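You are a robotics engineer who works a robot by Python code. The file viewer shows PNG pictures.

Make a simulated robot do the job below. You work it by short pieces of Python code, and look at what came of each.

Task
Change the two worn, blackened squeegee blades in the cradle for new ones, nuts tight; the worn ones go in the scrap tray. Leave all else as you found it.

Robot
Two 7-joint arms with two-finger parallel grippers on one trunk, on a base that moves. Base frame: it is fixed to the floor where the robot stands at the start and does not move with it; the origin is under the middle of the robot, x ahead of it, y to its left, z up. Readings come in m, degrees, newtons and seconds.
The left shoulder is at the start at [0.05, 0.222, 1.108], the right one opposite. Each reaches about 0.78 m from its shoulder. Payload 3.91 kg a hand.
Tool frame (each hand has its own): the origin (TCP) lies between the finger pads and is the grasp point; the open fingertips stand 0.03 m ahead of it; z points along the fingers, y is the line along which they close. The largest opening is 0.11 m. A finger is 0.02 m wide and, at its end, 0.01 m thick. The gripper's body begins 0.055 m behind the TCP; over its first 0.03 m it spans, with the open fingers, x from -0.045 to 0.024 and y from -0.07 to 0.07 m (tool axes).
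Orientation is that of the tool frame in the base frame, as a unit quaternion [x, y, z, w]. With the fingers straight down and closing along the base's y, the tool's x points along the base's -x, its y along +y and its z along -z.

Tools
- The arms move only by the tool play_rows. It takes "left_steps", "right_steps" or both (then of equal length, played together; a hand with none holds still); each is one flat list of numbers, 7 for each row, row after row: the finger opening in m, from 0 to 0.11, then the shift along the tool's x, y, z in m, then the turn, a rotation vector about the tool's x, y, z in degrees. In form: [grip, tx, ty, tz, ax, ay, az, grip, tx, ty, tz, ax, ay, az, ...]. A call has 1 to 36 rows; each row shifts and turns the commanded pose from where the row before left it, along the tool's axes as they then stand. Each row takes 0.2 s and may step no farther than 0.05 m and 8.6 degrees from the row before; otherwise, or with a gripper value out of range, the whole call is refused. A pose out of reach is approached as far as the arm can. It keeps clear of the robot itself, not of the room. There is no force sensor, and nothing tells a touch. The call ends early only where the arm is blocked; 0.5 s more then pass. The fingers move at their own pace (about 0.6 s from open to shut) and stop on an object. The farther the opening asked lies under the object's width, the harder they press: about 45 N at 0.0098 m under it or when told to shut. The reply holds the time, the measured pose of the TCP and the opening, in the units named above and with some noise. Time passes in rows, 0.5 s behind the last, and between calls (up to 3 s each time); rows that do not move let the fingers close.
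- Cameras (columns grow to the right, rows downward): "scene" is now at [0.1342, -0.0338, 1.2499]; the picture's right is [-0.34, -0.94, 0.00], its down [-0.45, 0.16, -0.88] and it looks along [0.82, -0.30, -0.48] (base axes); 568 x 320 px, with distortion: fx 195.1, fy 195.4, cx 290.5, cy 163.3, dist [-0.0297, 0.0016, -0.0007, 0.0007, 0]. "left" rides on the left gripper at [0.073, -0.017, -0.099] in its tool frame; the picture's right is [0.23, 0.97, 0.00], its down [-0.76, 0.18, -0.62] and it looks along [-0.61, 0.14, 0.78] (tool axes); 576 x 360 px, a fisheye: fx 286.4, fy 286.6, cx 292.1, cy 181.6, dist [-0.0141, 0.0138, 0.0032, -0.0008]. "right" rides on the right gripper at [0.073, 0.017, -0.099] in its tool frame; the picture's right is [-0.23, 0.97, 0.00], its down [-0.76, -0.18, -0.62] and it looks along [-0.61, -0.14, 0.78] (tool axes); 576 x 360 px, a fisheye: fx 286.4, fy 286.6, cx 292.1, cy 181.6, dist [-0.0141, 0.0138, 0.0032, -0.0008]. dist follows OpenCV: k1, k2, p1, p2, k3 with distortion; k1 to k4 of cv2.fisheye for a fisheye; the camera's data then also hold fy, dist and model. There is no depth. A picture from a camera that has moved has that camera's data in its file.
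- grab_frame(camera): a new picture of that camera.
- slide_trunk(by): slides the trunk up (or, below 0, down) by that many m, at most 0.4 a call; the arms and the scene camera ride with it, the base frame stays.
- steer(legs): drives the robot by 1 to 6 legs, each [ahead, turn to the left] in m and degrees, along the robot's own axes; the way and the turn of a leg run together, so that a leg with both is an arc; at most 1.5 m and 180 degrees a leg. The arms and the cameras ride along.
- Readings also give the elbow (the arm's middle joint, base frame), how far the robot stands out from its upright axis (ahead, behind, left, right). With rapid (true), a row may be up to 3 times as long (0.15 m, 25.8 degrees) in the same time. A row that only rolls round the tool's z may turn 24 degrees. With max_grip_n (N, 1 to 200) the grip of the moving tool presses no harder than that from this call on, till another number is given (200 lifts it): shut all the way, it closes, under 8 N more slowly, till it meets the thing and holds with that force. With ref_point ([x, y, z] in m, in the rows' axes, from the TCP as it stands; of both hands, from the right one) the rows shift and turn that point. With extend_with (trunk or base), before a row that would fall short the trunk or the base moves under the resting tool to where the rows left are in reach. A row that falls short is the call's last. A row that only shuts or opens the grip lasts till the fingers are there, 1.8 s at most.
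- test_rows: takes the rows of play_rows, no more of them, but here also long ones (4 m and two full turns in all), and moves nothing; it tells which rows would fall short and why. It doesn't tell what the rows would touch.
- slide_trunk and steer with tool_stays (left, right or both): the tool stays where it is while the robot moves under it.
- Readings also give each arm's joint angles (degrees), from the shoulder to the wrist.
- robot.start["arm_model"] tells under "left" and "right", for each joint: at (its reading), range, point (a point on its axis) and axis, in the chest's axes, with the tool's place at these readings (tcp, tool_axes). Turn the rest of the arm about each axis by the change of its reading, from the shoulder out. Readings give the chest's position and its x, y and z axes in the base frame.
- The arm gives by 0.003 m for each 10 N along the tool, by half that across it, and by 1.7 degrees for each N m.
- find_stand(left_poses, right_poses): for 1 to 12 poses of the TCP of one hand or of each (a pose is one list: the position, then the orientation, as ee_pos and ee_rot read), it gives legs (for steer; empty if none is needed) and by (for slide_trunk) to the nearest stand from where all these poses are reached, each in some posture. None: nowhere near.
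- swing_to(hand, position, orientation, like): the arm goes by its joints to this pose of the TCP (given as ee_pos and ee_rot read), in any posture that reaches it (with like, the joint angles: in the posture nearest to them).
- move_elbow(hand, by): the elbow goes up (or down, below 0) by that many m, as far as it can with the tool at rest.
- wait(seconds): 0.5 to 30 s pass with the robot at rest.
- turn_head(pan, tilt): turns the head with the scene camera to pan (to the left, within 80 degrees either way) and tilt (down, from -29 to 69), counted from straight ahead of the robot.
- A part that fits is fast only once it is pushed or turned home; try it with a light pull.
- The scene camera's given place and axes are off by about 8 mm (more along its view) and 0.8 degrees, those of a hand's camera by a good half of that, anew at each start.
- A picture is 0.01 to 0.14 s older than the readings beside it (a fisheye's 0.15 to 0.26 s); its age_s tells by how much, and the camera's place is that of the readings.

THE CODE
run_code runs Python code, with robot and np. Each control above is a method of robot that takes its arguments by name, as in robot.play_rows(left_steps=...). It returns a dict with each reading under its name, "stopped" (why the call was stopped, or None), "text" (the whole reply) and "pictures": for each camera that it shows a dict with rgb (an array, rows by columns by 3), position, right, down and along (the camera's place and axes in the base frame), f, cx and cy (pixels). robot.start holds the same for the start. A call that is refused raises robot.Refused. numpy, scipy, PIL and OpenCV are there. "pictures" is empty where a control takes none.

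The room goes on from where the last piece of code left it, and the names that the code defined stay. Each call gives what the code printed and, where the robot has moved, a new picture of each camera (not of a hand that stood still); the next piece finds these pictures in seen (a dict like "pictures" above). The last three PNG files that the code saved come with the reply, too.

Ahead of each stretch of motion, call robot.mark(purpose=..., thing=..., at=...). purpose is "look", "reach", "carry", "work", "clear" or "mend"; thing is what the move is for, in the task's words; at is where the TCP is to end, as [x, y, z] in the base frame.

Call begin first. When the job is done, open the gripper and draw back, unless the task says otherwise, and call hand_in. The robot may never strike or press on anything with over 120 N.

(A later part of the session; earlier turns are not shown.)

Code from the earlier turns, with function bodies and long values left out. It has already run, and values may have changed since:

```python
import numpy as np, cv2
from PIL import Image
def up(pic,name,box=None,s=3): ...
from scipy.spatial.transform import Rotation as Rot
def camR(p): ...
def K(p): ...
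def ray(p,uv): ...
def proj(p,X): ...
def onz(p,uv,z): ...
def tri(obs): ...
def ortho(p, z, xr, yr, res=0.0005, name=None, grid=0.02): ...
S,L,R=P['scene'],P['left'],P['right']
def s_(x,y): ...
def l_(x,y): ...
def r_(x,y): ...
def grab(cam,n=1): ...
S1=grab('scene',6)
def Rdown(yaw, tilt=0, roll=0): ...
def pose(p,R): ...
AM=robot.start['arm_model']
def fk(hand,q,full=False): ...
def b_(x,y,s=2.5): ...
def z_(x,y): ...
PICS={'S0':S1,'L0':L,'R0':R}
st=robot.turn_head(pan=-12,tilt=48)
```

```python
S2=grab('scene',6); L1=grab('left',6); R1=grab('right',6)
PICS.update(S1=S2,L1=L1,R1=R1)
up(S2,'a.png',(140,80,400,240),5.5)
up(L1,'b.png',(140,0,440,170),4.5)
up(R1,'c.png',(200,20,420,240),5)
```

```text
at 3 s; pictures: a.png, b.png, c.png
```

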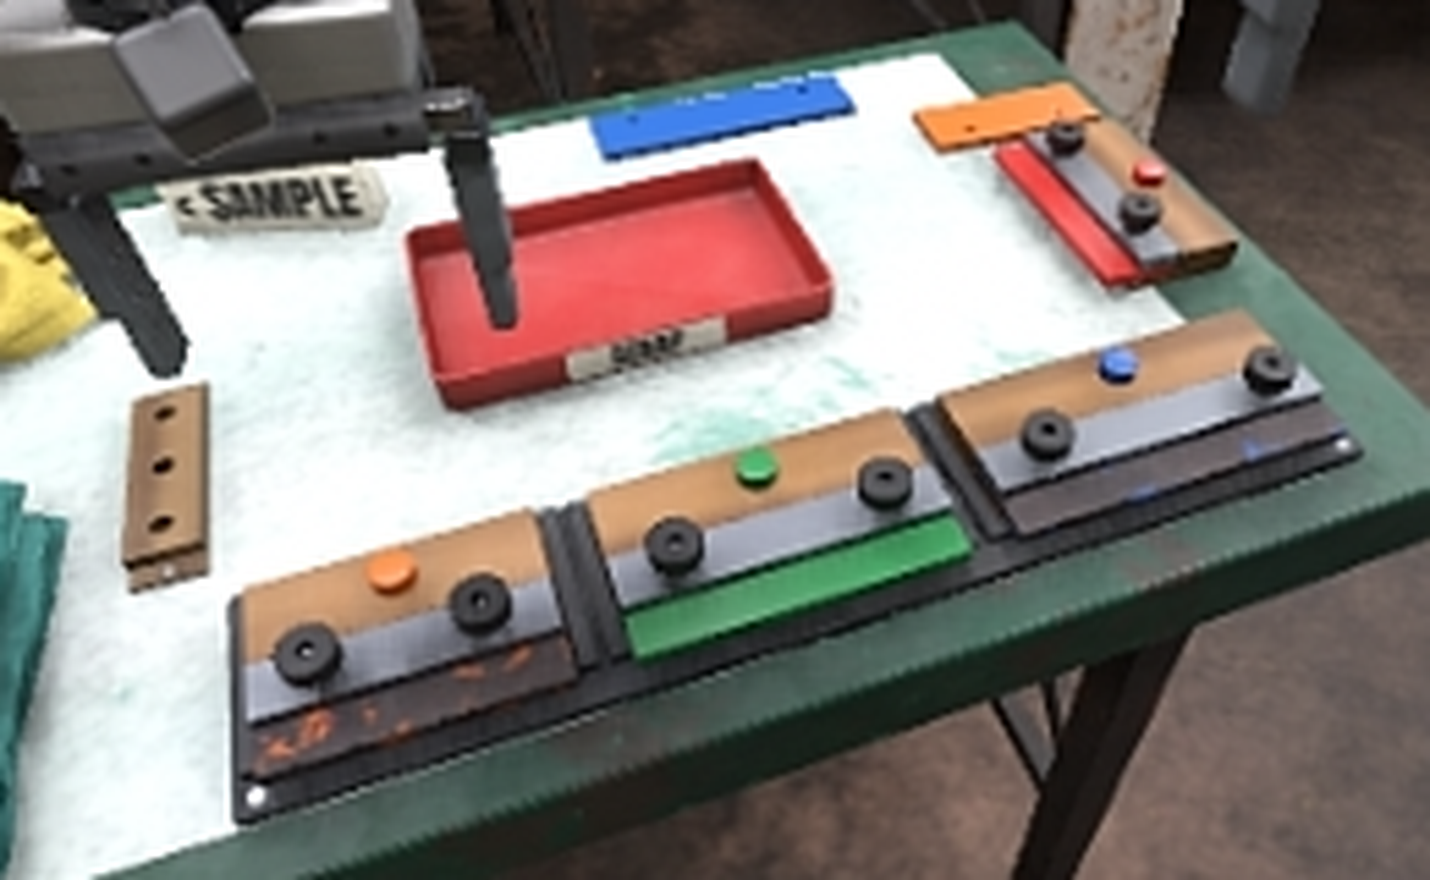

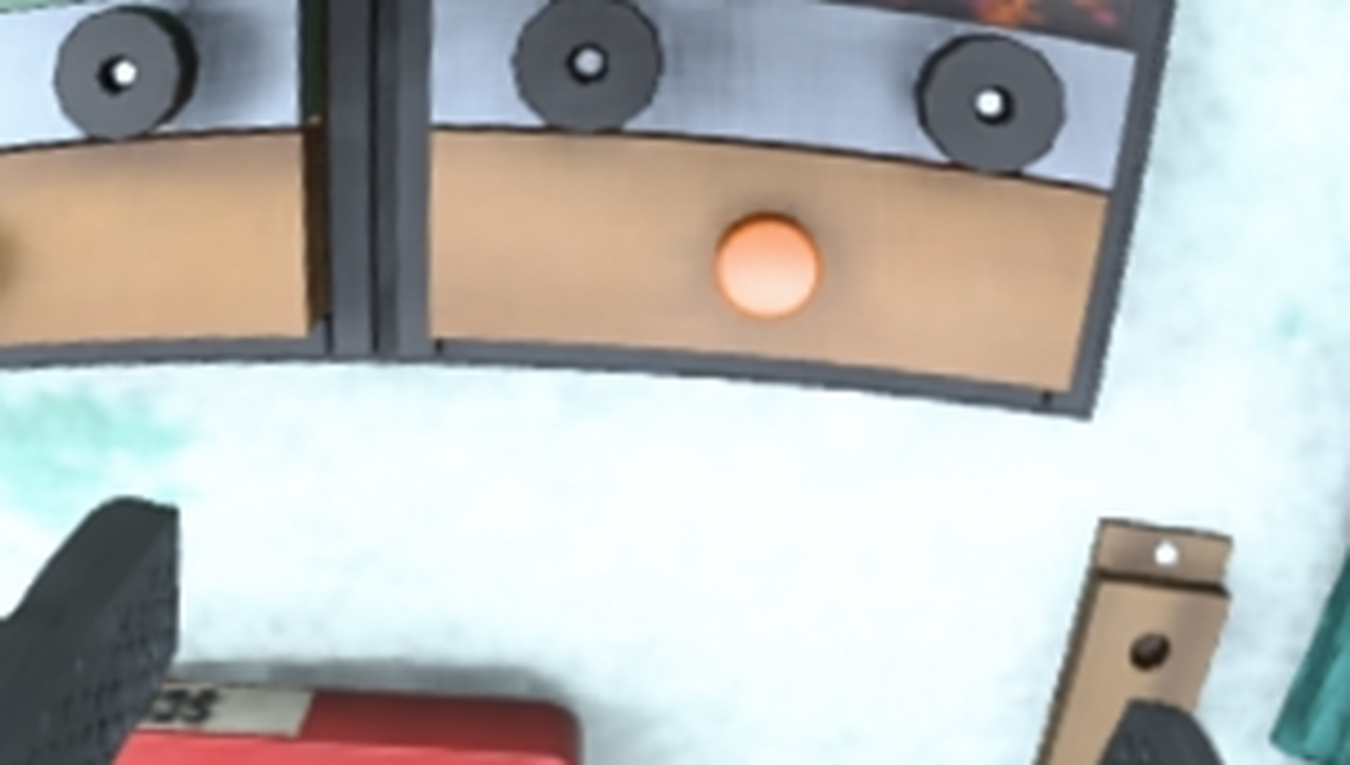

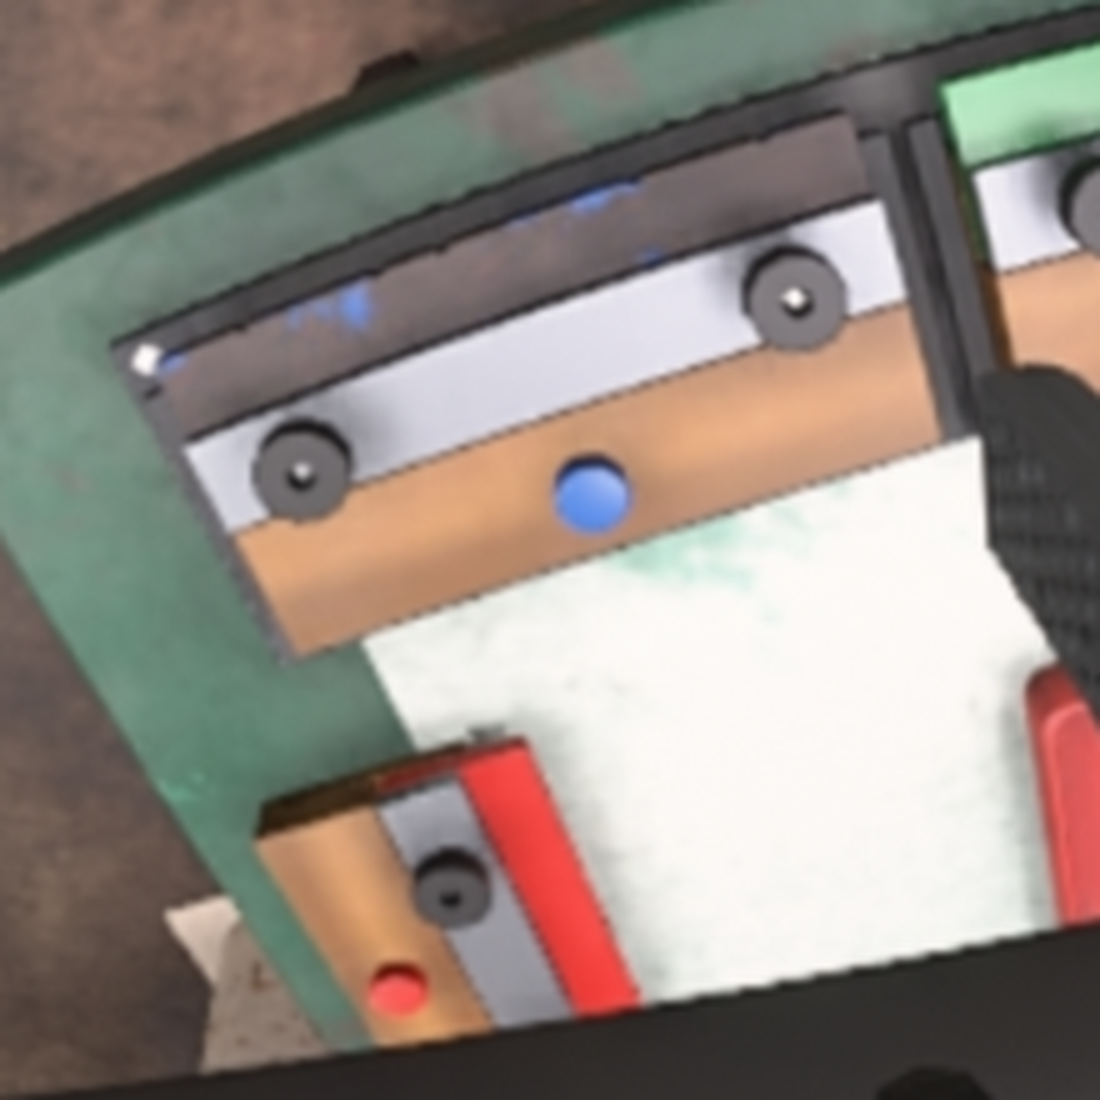

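```python
def cur(hand,s=None):
    s=s or st
    return np.array(s[hand+'_ee_pos'],float),Rot.from_quat(s[hand+'_ee_rot'])
for h,ps,ss in [('left',L,robot.start),('left',L1,st),('right',R,robot.start),('right',R1,st)]:
    p,Rr=cur(h,ss); print(h,Rr.inv().apply(ps['position']-p),(Rr.inv().as_matrix()@camR(ps)).round(4).tolist())
print({k:v for k,v in st.items() if k not in('text','pictures')})
def rows_from(p0,R0,seq):
    # seq: list of (pos,Rot,grip) one for each row
    out=[]
    for p,Rr,g in seq:
        t=R0.inv().apply(np.array(p)-p0); a=(R0.inv()*Rr).as_rotvec(degrees=True)
        out+=[float(g)]+[float(x) for x in t]+[float(x) for x in a]
        p0,R0=np.array(p,float),Rr
    return out
p,Rr=cur('left')
seq=[(p+(np.array([0.569,0.135,0.92])-p)*k/12,Rdown(-82*k/12),0.06) for k in range(1,13)]
print(robot.test_rows(left_steps=rows_from(p,Rr,seq)))
```

```text
left [ 0.0731 -0.018  -0.0996] [[0.227, -0.762, -0.6063], [0.9739, 0.1773, 0.1417], [-0.0006, -0.6227, 0.7824]]
left [ 0.0731 -0.0188 -0.0984] [[0.2252, -0.7621, -0.607], [0.9743, 0.1761, 0.1402], [0.0001, -0.6231, 0.7822]]
right [ 0.0739  0.0157 -0.0996] [[-0.2249, -0.7616, -0.6077], [0.9745, -0.1771, -0.1387], [-0.002, -0.6234, 0.7819]]
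right [ 0.0729  0.016  -0.099 ] [[-0.2264, -0.7627, -0.6058], [0.9741, -0.1772, -0.1409], [0.0, -0.622, 0.7831]]
{'stopped': None, 'time': 3.0, 'left_ee_pos': [0.6359, 0.0949, 0.9815], 'left_ee_rot': [0.002, 1.0, 0.0, 0.0], 'left_gripper_width': 0.11, 'left_joint angles': [85.1, 27.0, -71.5, 93.9, 86.6, -106.6, 65.7], 'left_elbow': [0.5053, 0.3377, 1.0931], 'right_ee_pos': [0.5672, -0.2711, 1.0786], 'right_ee_rot': [0.003, 1.0, 0.0, 0.0], 'right_gripper_width': 0.1102, 'right_joint angles': [-22.3, 135.1, 32.7, 107.6, -49.9, 80.4, -144.1], 'right_elbow': [0.3256, -0.428, 1.302], 'trunk travel left (down, up)': [-0.35, 0.132], 'robot x, y, heading': [0.1798, -0.0032, -0.3], 'stands out': [0.501, 0.293, 0.408, 0.499], 'chest position': [0.1791, -0.0006, 1.1085], 'chest axes': [[1.0, -0.0055, 0.0], [0.0055, 1.0, 0.0], [0.0, 0.0, 1.0]], 'head pan, tilt': [-12.1, 47.9]}
{'stopped': None, 'text': 'every row is in reach', 'every row is in reach': '', 'pictures': {}}
at 3 s; pictures: scene
```

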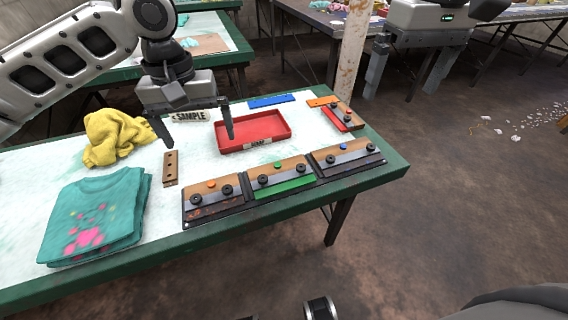

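```python
CMD={}   # commanded: pos, yaw, grip
for h in ['left','right']:
    p,Rr=cur(h); CMD[h]=dict(p=p,R=Rr,g=0.11)
LOG=[]
def play(left=None,right=None,**kw):
    # left/right: lists of (pos,Rot,grip); padded to equal length, split in calls of 36 rows
    global st
    seqs={h:list(s) for h,s in (('left',left),('right',right)) if s}
    n=max(len(s) for s in seqs.values())
    for s in seqs.values(): s+= [s[-1]]*(n-len(s))
    for i in range(0,n,36):
        a={h+'_steps':rows_from(CMD[h]['p'],CMD[h]['R'],s[i:i+36]) for h,s in seqs.items()}
        st=robot.play_rows(**a,**kw)
        for h,s in seqs.items():
            e=s[i:i+36][-1]; CMD[h]=dict(p=np.array(e[0],float),R=e[1],g=e[2])
        LOG.append({k:v for k,v in st.items() if k!='pictures'}|{'cams':{c:{a:b for a,b in v.items() if a!='rgb'} for c,v in st['pictures'].items()}})
        if st['stopped']: print('STOPPED',st['stopped'],'\n',st['text']); break
    return st
def yawof(Rr):
    x=Rr.apply([-1,0,0]); return np.degrees(np.arctan2(x[1],x[0]))
def rep(hs=('left','right')):
    for h in hs:
        p,Rr=cur(h); z=Rr.apply([0,0,1])
        print(h,'t',st['time'],'pos',p,'off mm',((p-CMD[h]['p'])*1000).round(1),'yaw %.1f'%yawof(Rr),'roterr',(Rr*CMD[h]['R'].inv()).as_rotvec(degrees=True).round(1),'w',st[h+'_gripper_width'],'q',st[h+'_joint angles'])
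def line(p0,y0,p1,y1,g,n=None,vmax=0.03):
    p0=np.array(p0,float); p1=np.array(p1,float)
    n=n or int(max(1,np.ceil(np.linalg.norm(p1-p0)/vmax),np.ceil(abs(y1-y0)/8.4)))
    return [(p0+(p1-p0)*k/n,Rdown(y0+(y1-y0)*k/n),g) for k in range(1,n+1)]
robot.mark(purpose='reach',thing='outer nuts of the two worn squeegees',at=[0.569,0.135,0.875])
play(left=line(CMD['left']['p'],0,[0.575,0.135,0.93],-82,0.08,n=11),right=line(CMD['right']['p'],0,[0.625,-0.32,0.97],-90,0.08,n=11))
rep()
PICS['L2']=grab('left',4); PICS['R2']=grab('right',4)
up(PICS['L2'],'a.png',(130,20,460,250),4); up(PICS['R2'],'b.png',(130,20,460,250),4)
```

```text
left t 5.8 pos [0.5742 0.1339 0.9309] off mm [-0.8 -1.1  0.9] yaw -82.1 roterr [-0.2 -0.  -0.1] w 0.0802 q [83.9, 41.0, -80.2, 113.6, 88.0, -97.1, -9.6]
right t 5.8 pos [ 0.6261 -0.3191  0.9687] off mm [ 1.1  0.9 -1.3] yaw -89.9 roterr [-0.   0.2  0.1] w 0.0802 q [-39.6, 135.0, 27.2, 98.7, -57.6, 66.7, -62.7]
at 6 s; pictures: scene, right, left, a.png, b.png
```

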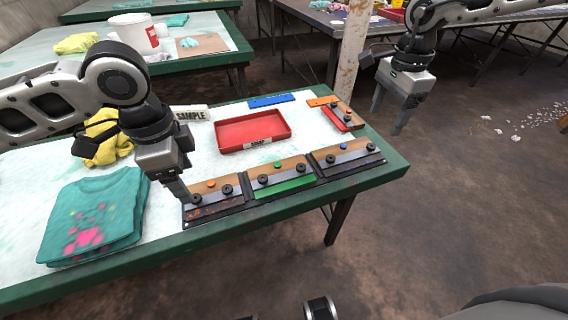

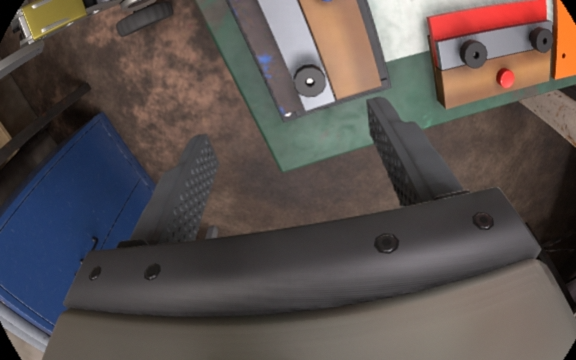

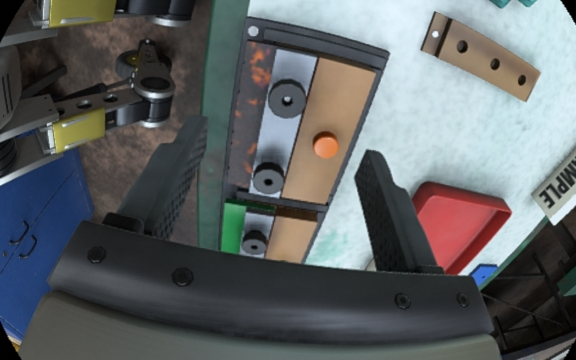

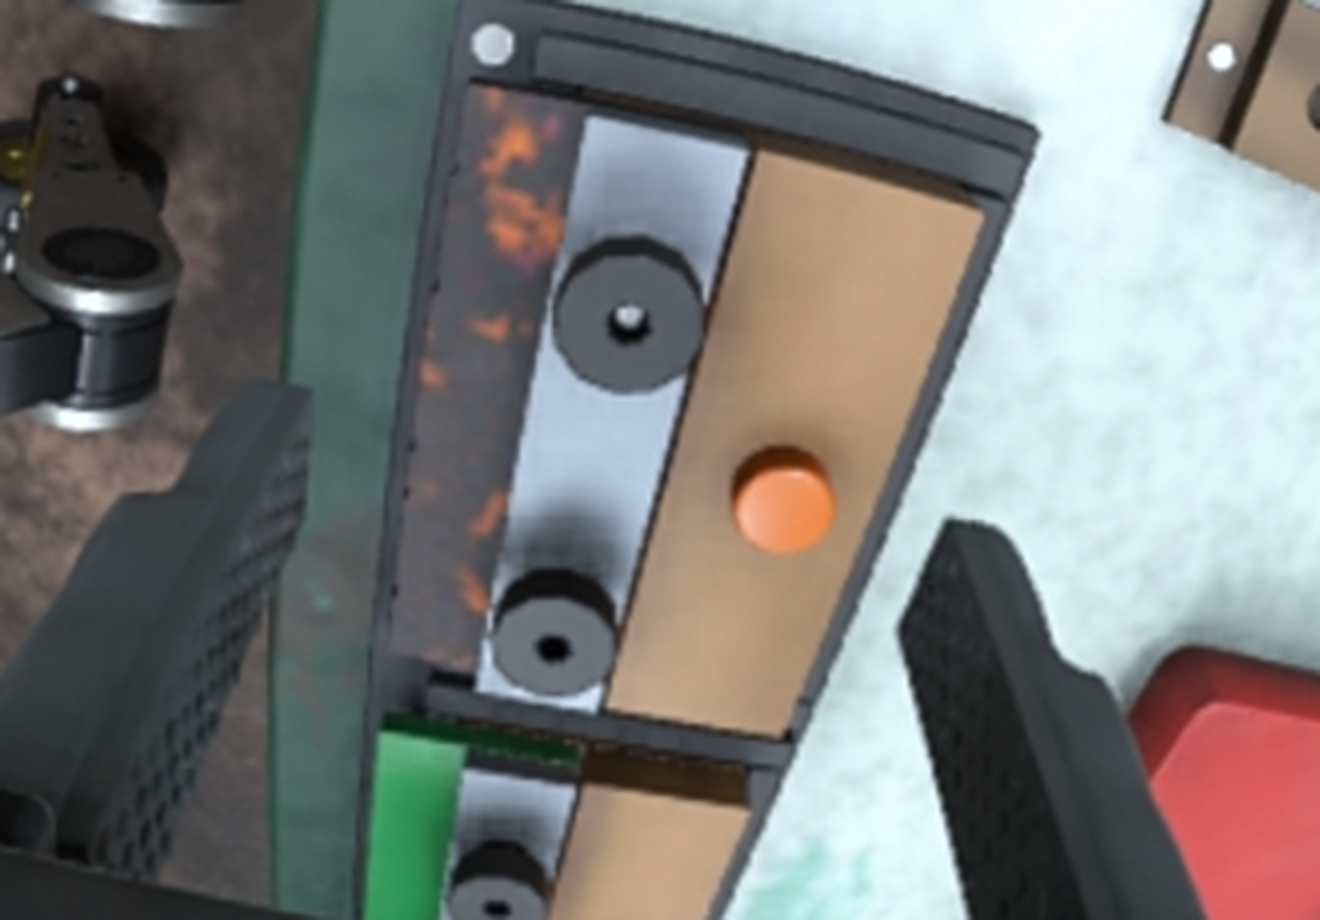

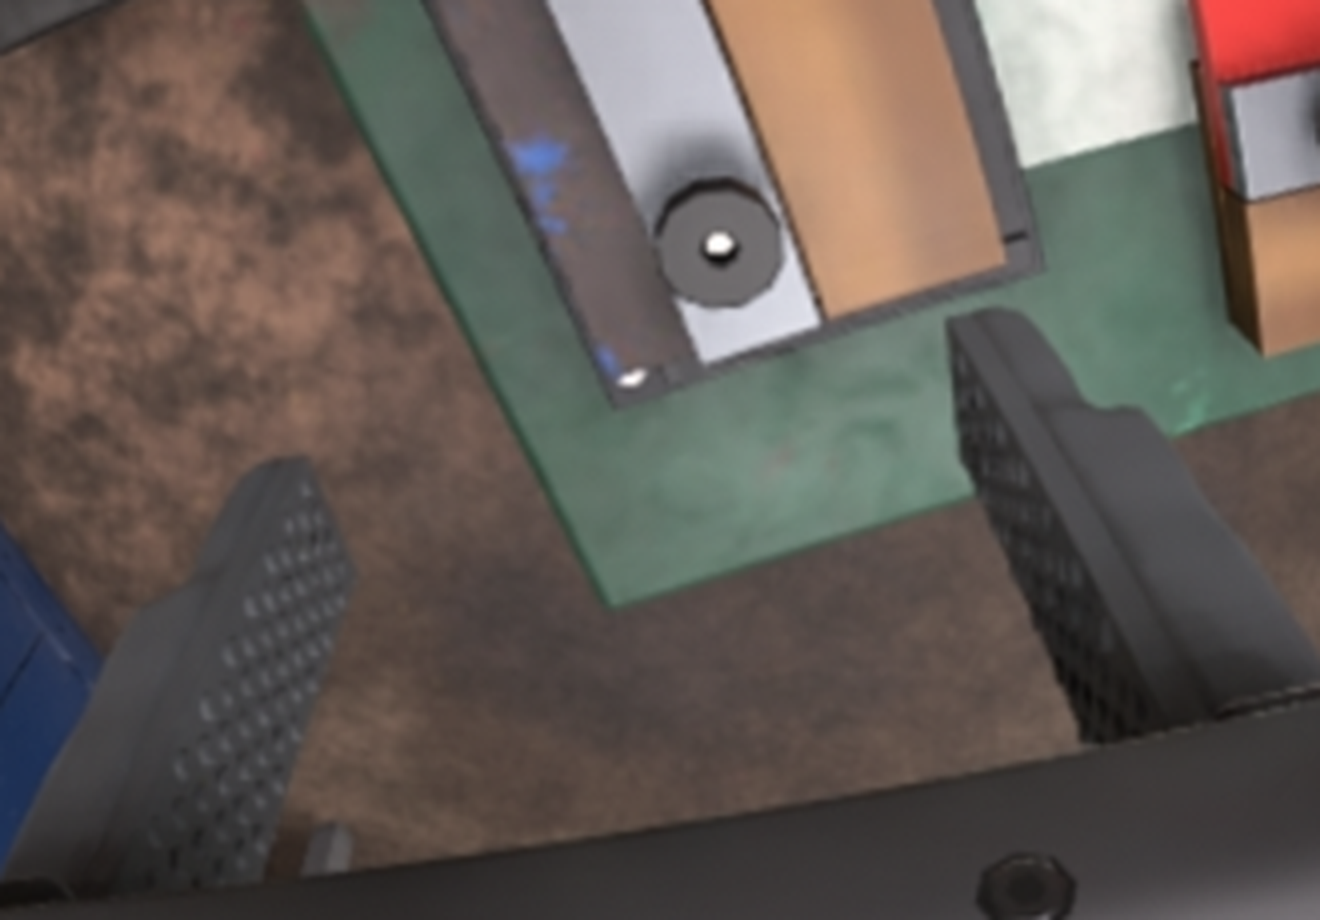

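```python
def upg(pic,name,box,s,gam=0.6):
    a=pic['rgb'][box[1]:box[3],box[0]:box[2]].astype(float)/255
    a=cv2.resize(a,None,fx=s,fy=s,interpolation=cv2.INTER_CUBIC).clip(0,1)**gam
    im=(a*255).astype(np.uint8)
    if name: Image.fromarray(im).save(name)
    return im
PICS['L2']=grab('left',12); PICS['R2']=grab('right',12)
upg(PICS['L2'],'a.png',(215,170,335,255),12)
upg(PICS['L2'],'b.png',(235,10,400,125),9)
upg(PICS['R2'],'c.png',(410,0,576,120),8,0.7)
```

```text
at 6 s; pictures: a.png, b.png, c.png
```

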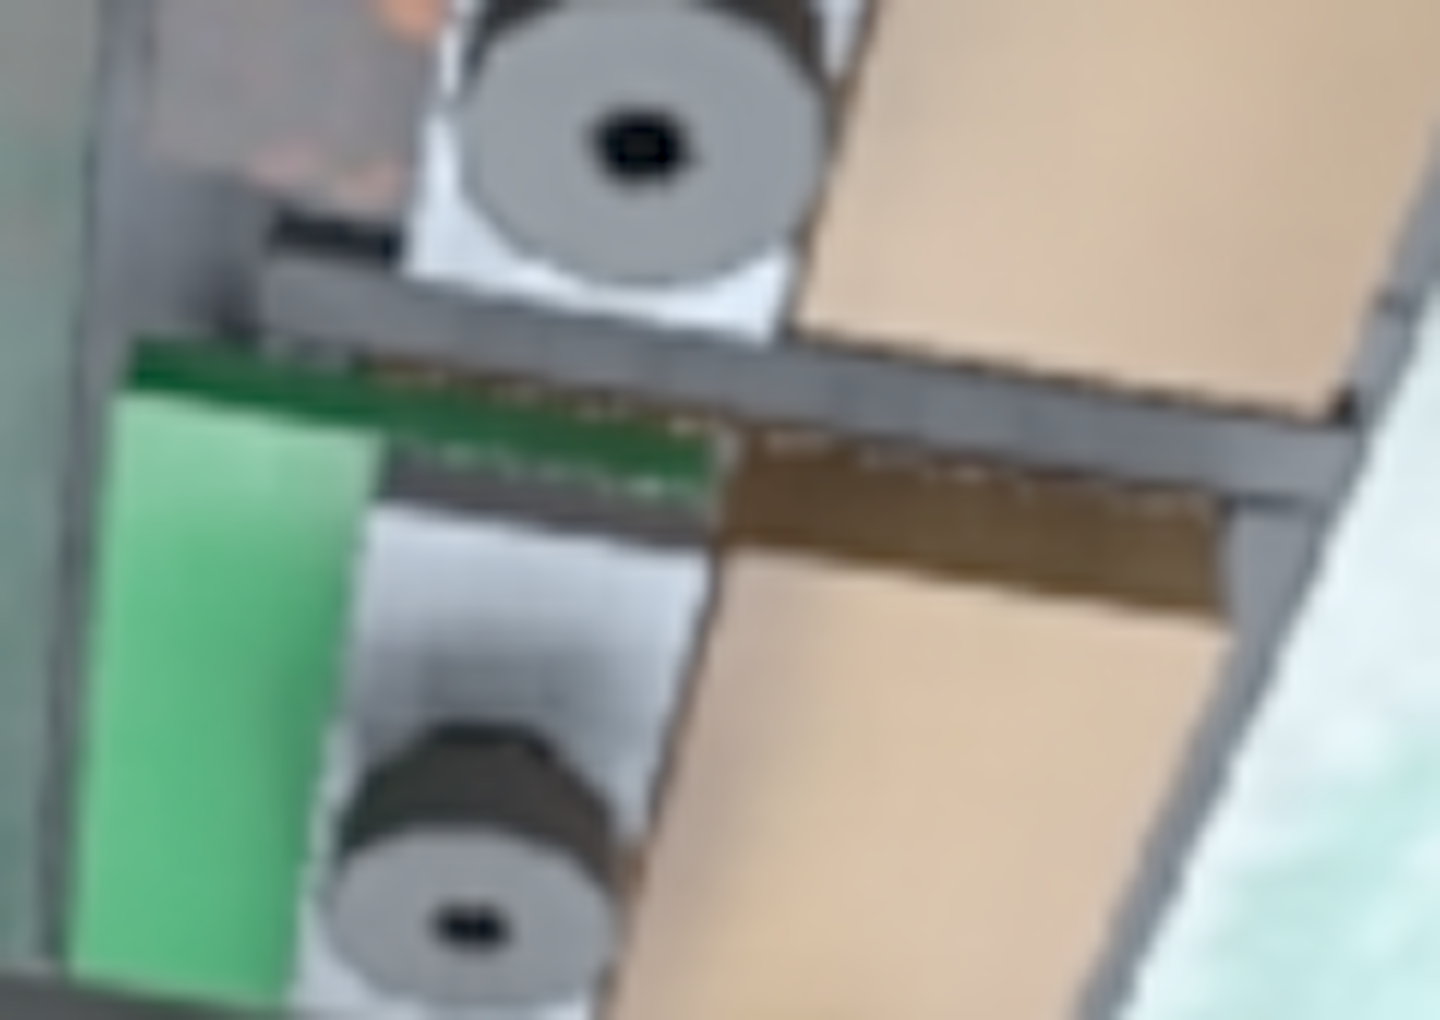

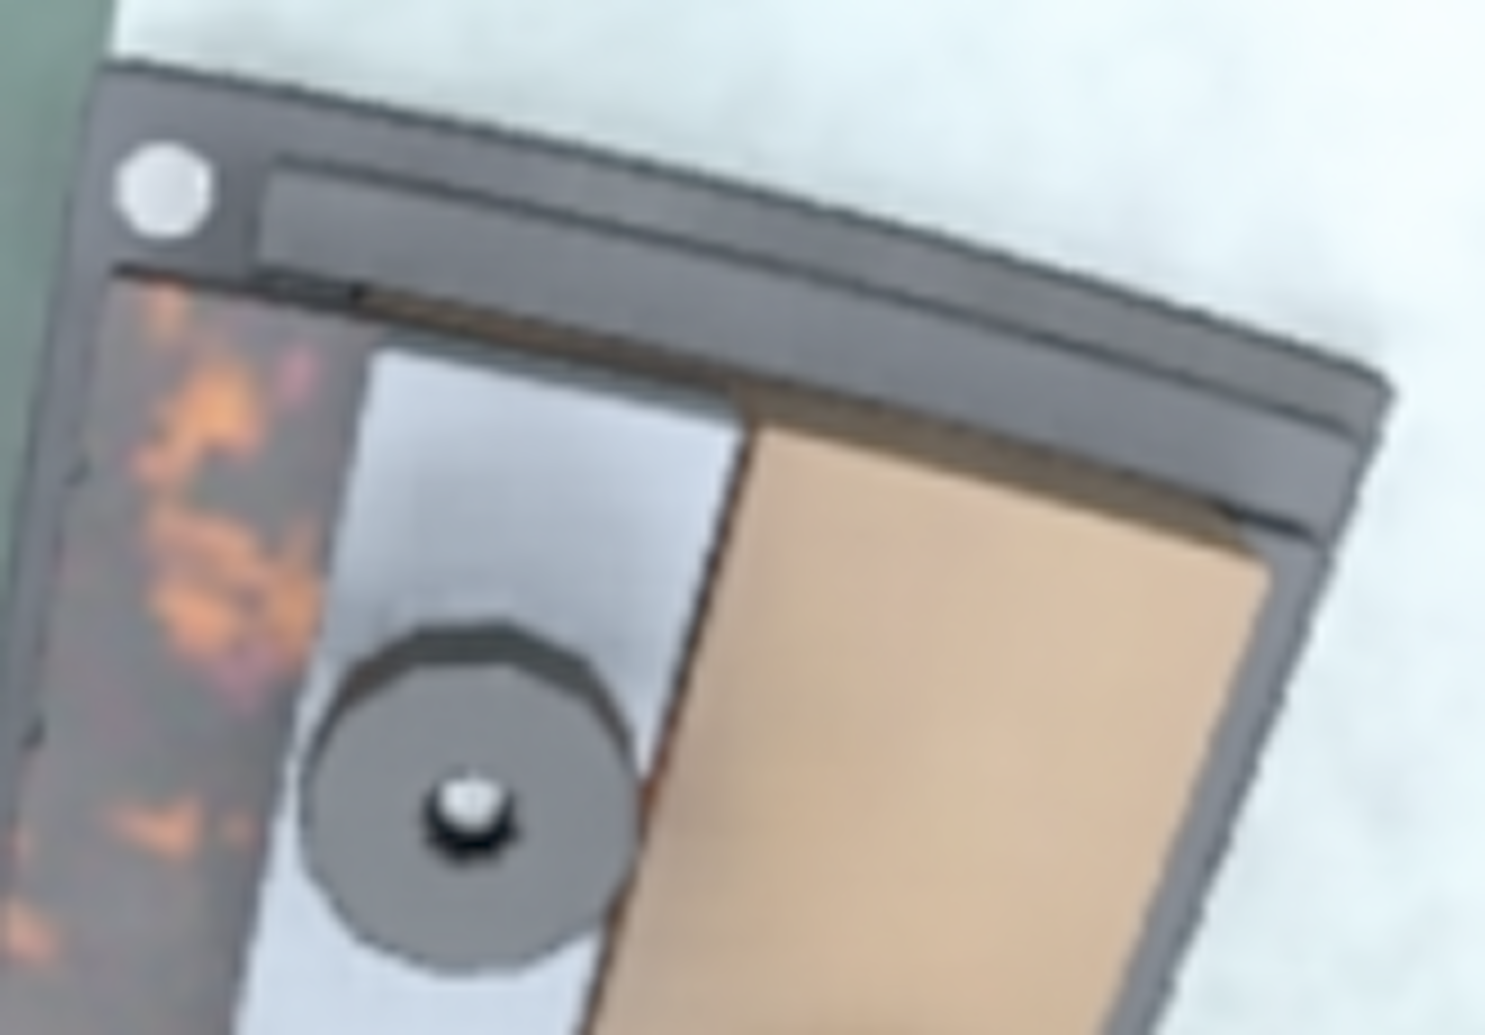

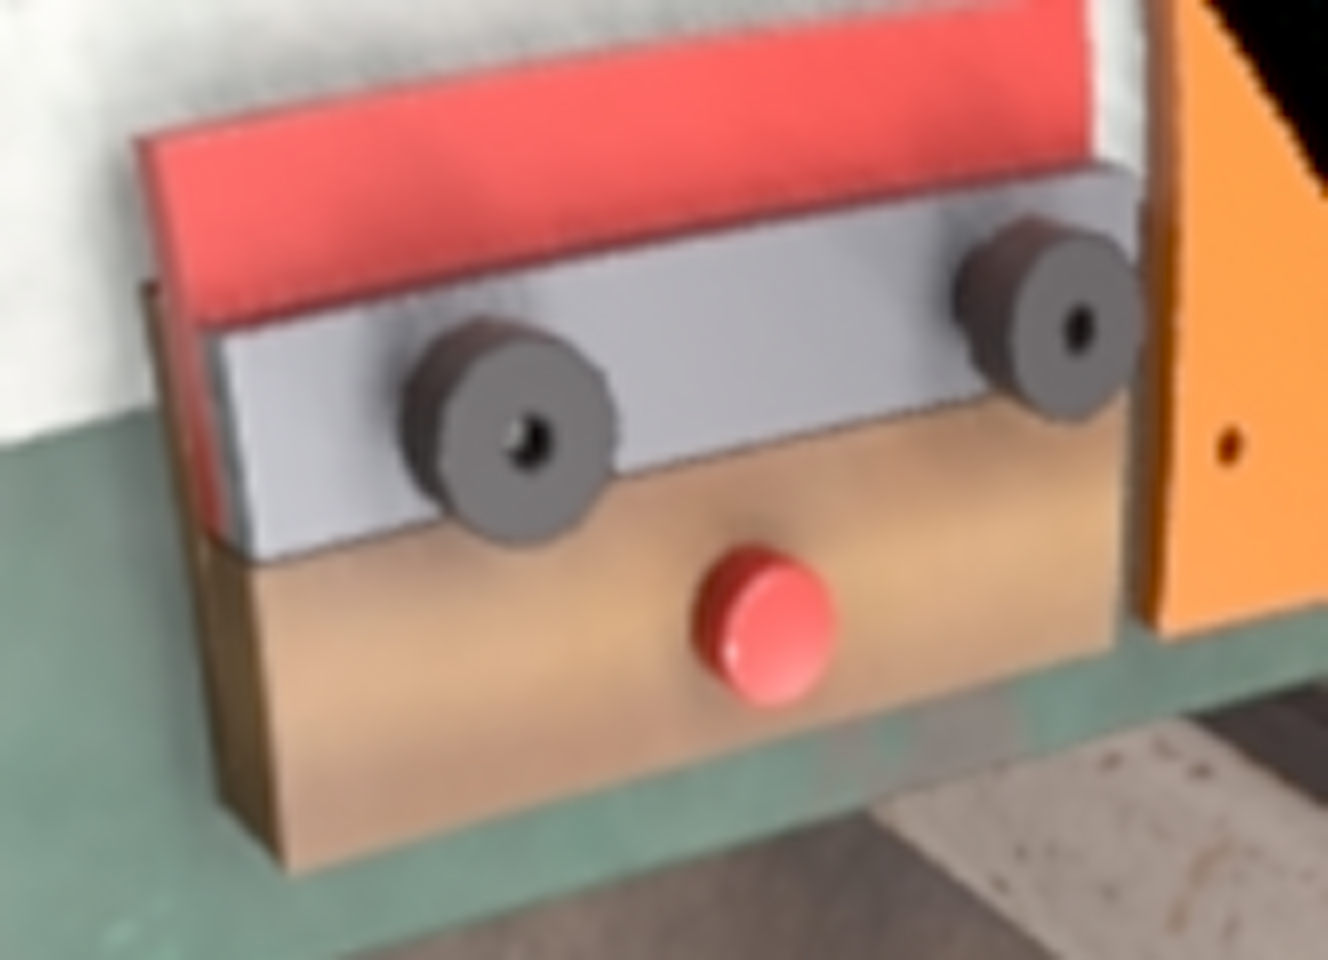

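```python
play(left=line(CMD['left']['p'],-82,[0.570,0.135,0.912],-165,0.07,n=12),right=line(CMD['right']['p'],-90,[0.630,-0.33,0.925],-190,0.07,n=12))
rep()
PICS['L3']=grab('left',8); PICS['R3']=grab('right',8)
upg(PICS['L3'],'a.png',(100,20,460,250),4,0.8); upg(PICS['R3'],'b.png',(130,20,490,250),4,0.8)
```

```text
left t 8.8 pos [0.5711 0.1332 0.912 ] off mm [ 1.1 -1.8  0. ] yaw -164.9 roterr [-0.   0.1  0.1] w 0.07 q [83.3, 41.5, -83.3, 114.4, 86.4, -94.2, -92.2]
right t 8.8 pos [ 0.6305 -0.3317  0.925 ] off mm [ 0.5 -1.7  0. ] yaw 169.8 roterr [ 0.   0.2 -0.2] w 0.0699 q [-45.0, 135.7, 24.1, 97.4, -58.9, 59.8, 35.9]
at 9 s; pictures: scene, right, left, a.png, b.png
```

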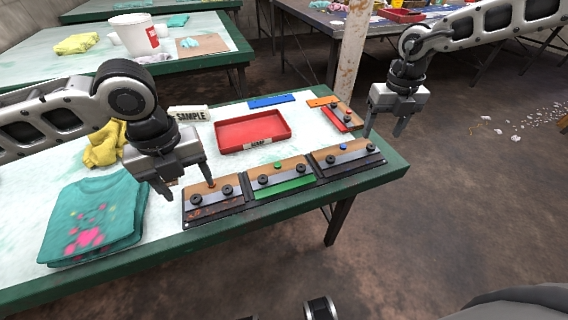

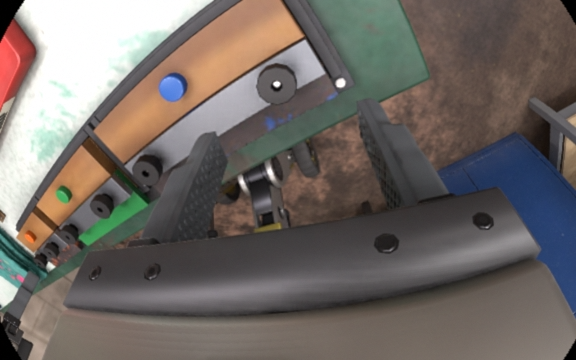

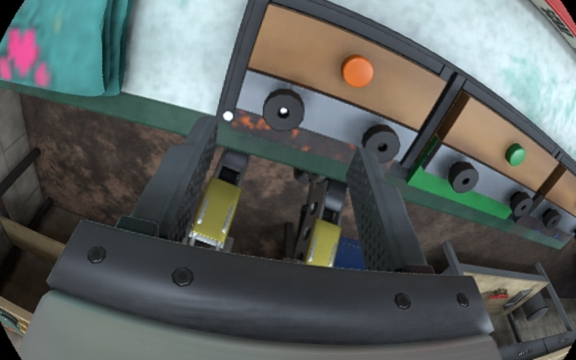

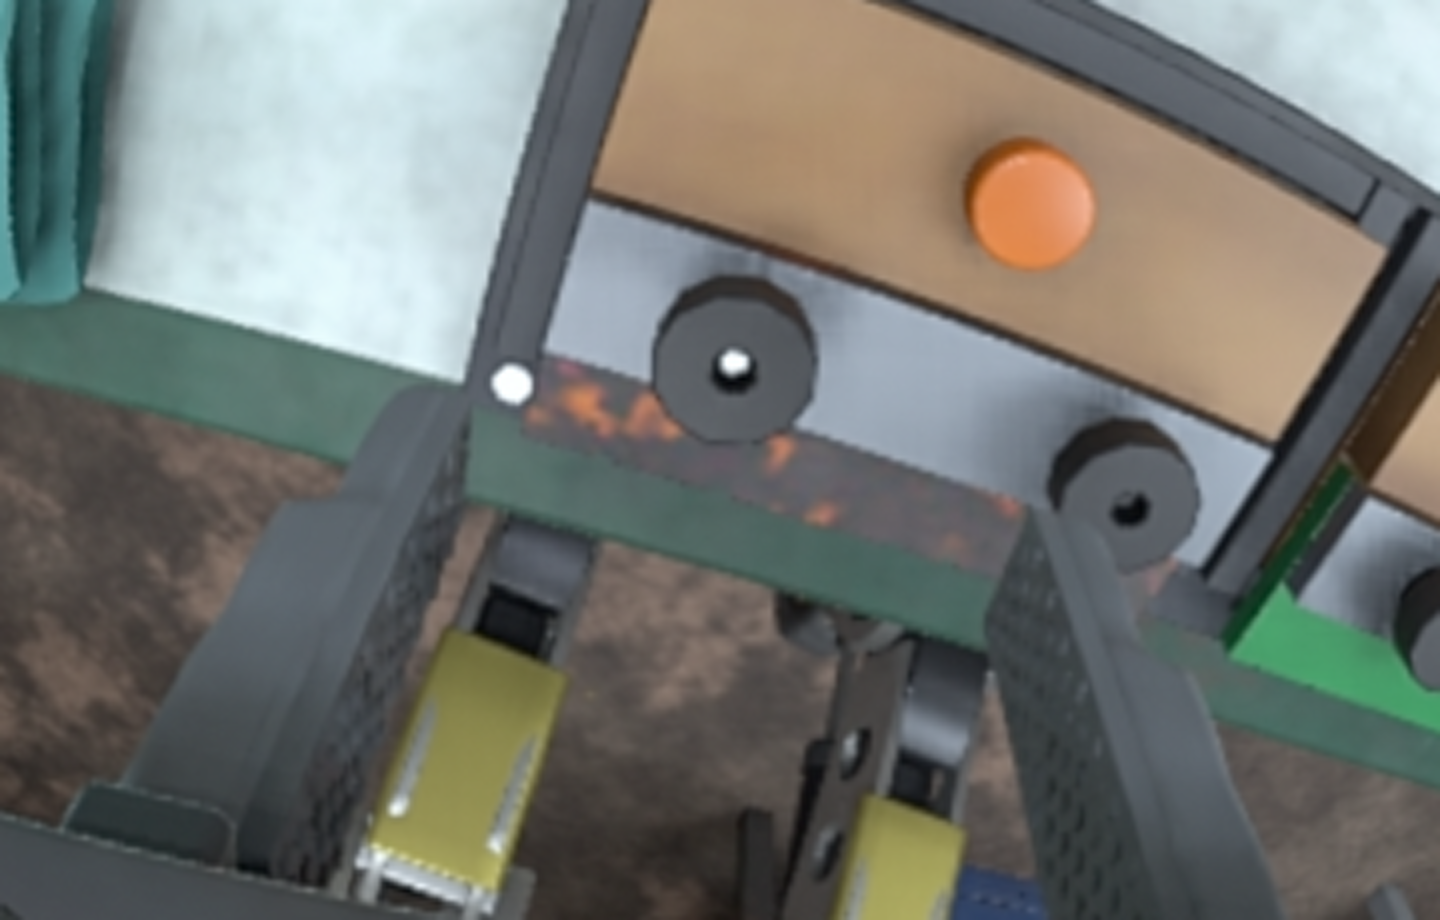

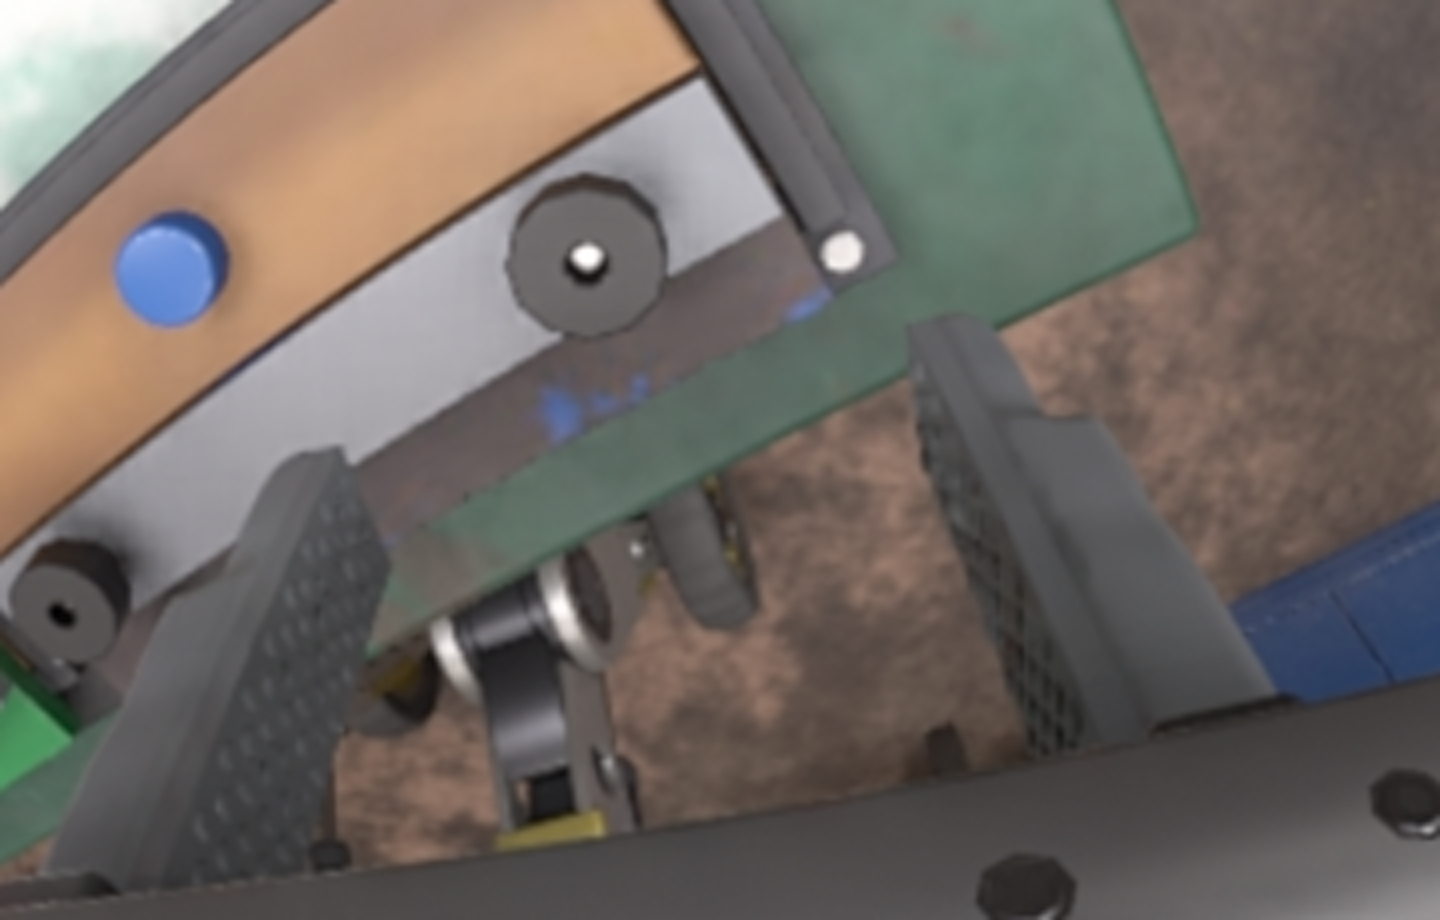

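```python
from scipy.optimize import least_squares
from scipy.ndimage import map_coordinates, gaussian_filter
CAL={c:np.zeros(6) for c in 'LRS'}
def cal(p,c,x=None):
    x=CAL[c] if x is None else x
    q=dict(p); Rm=camR(p); U,_,Vt=np.linalg.svd(Rm); Rm=U@Vt
    q['position']=p['position']+Rm@x[:3]
    R2=Rm@Rot.from_rotvec(x[3:]).as_matrix()
    q['right'],q['down'],q['along']=R2.T
    return q
def C(n): return cal(PICS[n],n[0])
def sample(p,X):
    uv=proj(p,X.reshape(-1,3)); img=p['rgb'].astype(np.float32)
    return np.stack([map_coordinates(img[...,k],[uv[:,1],uv[:,0]],order=3,mode='nearest') for k in range(3)],-1).reshape(*X.shape[:-1],3)
def patch(p,c,half,res):
    a=np.arange(-half,half+res/2,res); dx,dy=np.meshgrid(-a,-a,indexing='ij')
    X=np.stack([c[0]+dx,c[1]+dy,np.full(dx.shape,c[2])],-1)
    uv=proj(p,X.reshape(-1,3)).astype(np.float32).reshape(*dx.shape,2)
    return cv2.remap(p['rgb'].astype(np.float32),uv[...,0],uv[...,1],cv2.INTER_CUBIC),a
def findcirc(p,c,r,search=0.004,res=0.0001,dr=0.001):
    half=r+search+0.003
    im,a=patch(p,c,half,res); im=np.sqrt(np.clip(im,0,255)+8)
    im=gaussian_filter(im,(2,2,0))
    gx=np.gradient(im,axis=0); gy=np.gradient(im,axis=1)
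    th=np.linspace(0,2*np.pi,72,endpoint=False); n0=half/res
    def score(cx,cy,rr):
        cx=np.asarray(cx)[...,None]; cy=np.asarray(cy)[...,None]
        I=cx+rr*np.cos(th); J=cy+rr*np.sin(th); s=0
        for k in range(3):
            g=map_coordinates(gx[...,k],[I,J],order=1)*np.cos(th)+map_coordinates(gy[...,k],[I,J],order=1)*np.sin(th); s=s+g*g
        return (s**0.25).mean(-1)
    best=(-1,)
    o=np.arange(-search/res,search/res+1,3); A,B=np.meshgrid(n0+o,n0+o,indexing='ij')
    for rr in np.arange(r-dr,r+dr+1e-9,0.00033)/res:
        s=score(A,B,rr); i=np.unravel_index(s.argmax(),s.shape)
        if s[i]>best[0]: best=(s[i],A[i],B[i],rr)
    o=np.arange(-3,3.1,0.5); A,B=np.meshgrid(best[1]+o,best[2]+o,indexing='ij')
    for rr in best[3]+np.arange(-3,3.1,1):
        s=score(A,B,rr); i=np.unravel_index(s.argmax(),s.shape)
        if s[i]>best[0]: best=(s[i],A[i],B[i],rr)
    X=np.array([c[0]-(best[1]-n0)*res,c[1]-(best[2]-n0)*res,c[2]])
    vis=(np.clip((im**2-8)/255,0,1)**0.7*255).astype(np.uint8).copy()
    for t in th[::3]: cv2.circle(vis,(int(round(best[2]+best[3]*np.sin(t))),int(round(best[1]+best[3]*np.cos(t)))),2,(255,0,0),-1)
    return X,best[3]*res,best[0],cv2.resize(vis,(110,110),interpolation=cv2.INTER_AREA)
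LM={'O1':[0.569,0.135,0.852],'O2':[0.580,0.062,0.852],'G1':[0.594,-0.018,0.852],'G2':[0.606,-0.115,0.852],'B1':[0.619,-0.198,0.852],'B2':[0.640,-0.33,0.852],
'cO':[0.609,0.105,0.841],'cG':[0.634,-0.06,0.841],'cB':[0.665,-0.258,0.841],'s1':[0.533,0.163,0.812],'s2':[0.612,-0.366,0.812],'h1':[0.683,0.223,0.818],'h2':[0.722,0.229,0.818],'h3':[0.762,0.235,0.818],'s3':[0.655,0.218,0.81]}
LM={k:np.array(v) for k,v in LM.items()}
RAD={k:{'O':0.013,'G':0.013,'B':0.013,'c':0.0095,'s':0.004,'h':0.004}[k[0]] for k in LM}
def detect(names,search,lms=None,fn='a.png'):
    out={}; rowsim=[]; lms=lms or list(LM)
    for n in names:
        p=C(n); row=[]
        for k in lms:
            uv=proj(p,LM[k]); H,W=p['rgb'].shape[:2]
            if not(8<uv[0]<W-8 and 8<uv[1]<H-8): row.append(np.zeros((110,110,3),np.uint8)); continue
            X,r,s,vis=findcirc(p,LM[k],RAD[k],search)
            cv2.putText(vis,n+k+' %.1f'%(r*1000),(2,12),0,0.4,(255,255,0),1); row.append(vis); out[n,k]=proj(p,X)
        rowsim.append(np.hstack(row))
    Image.fromarray(np.vstack(rowsim)).save(fn); return out
D=detect(['L0','L1','L2','L3','R0','R1','R2','R3','S0','S1'],0.008)
```

```text
at 9 s; pictures: a.png
```

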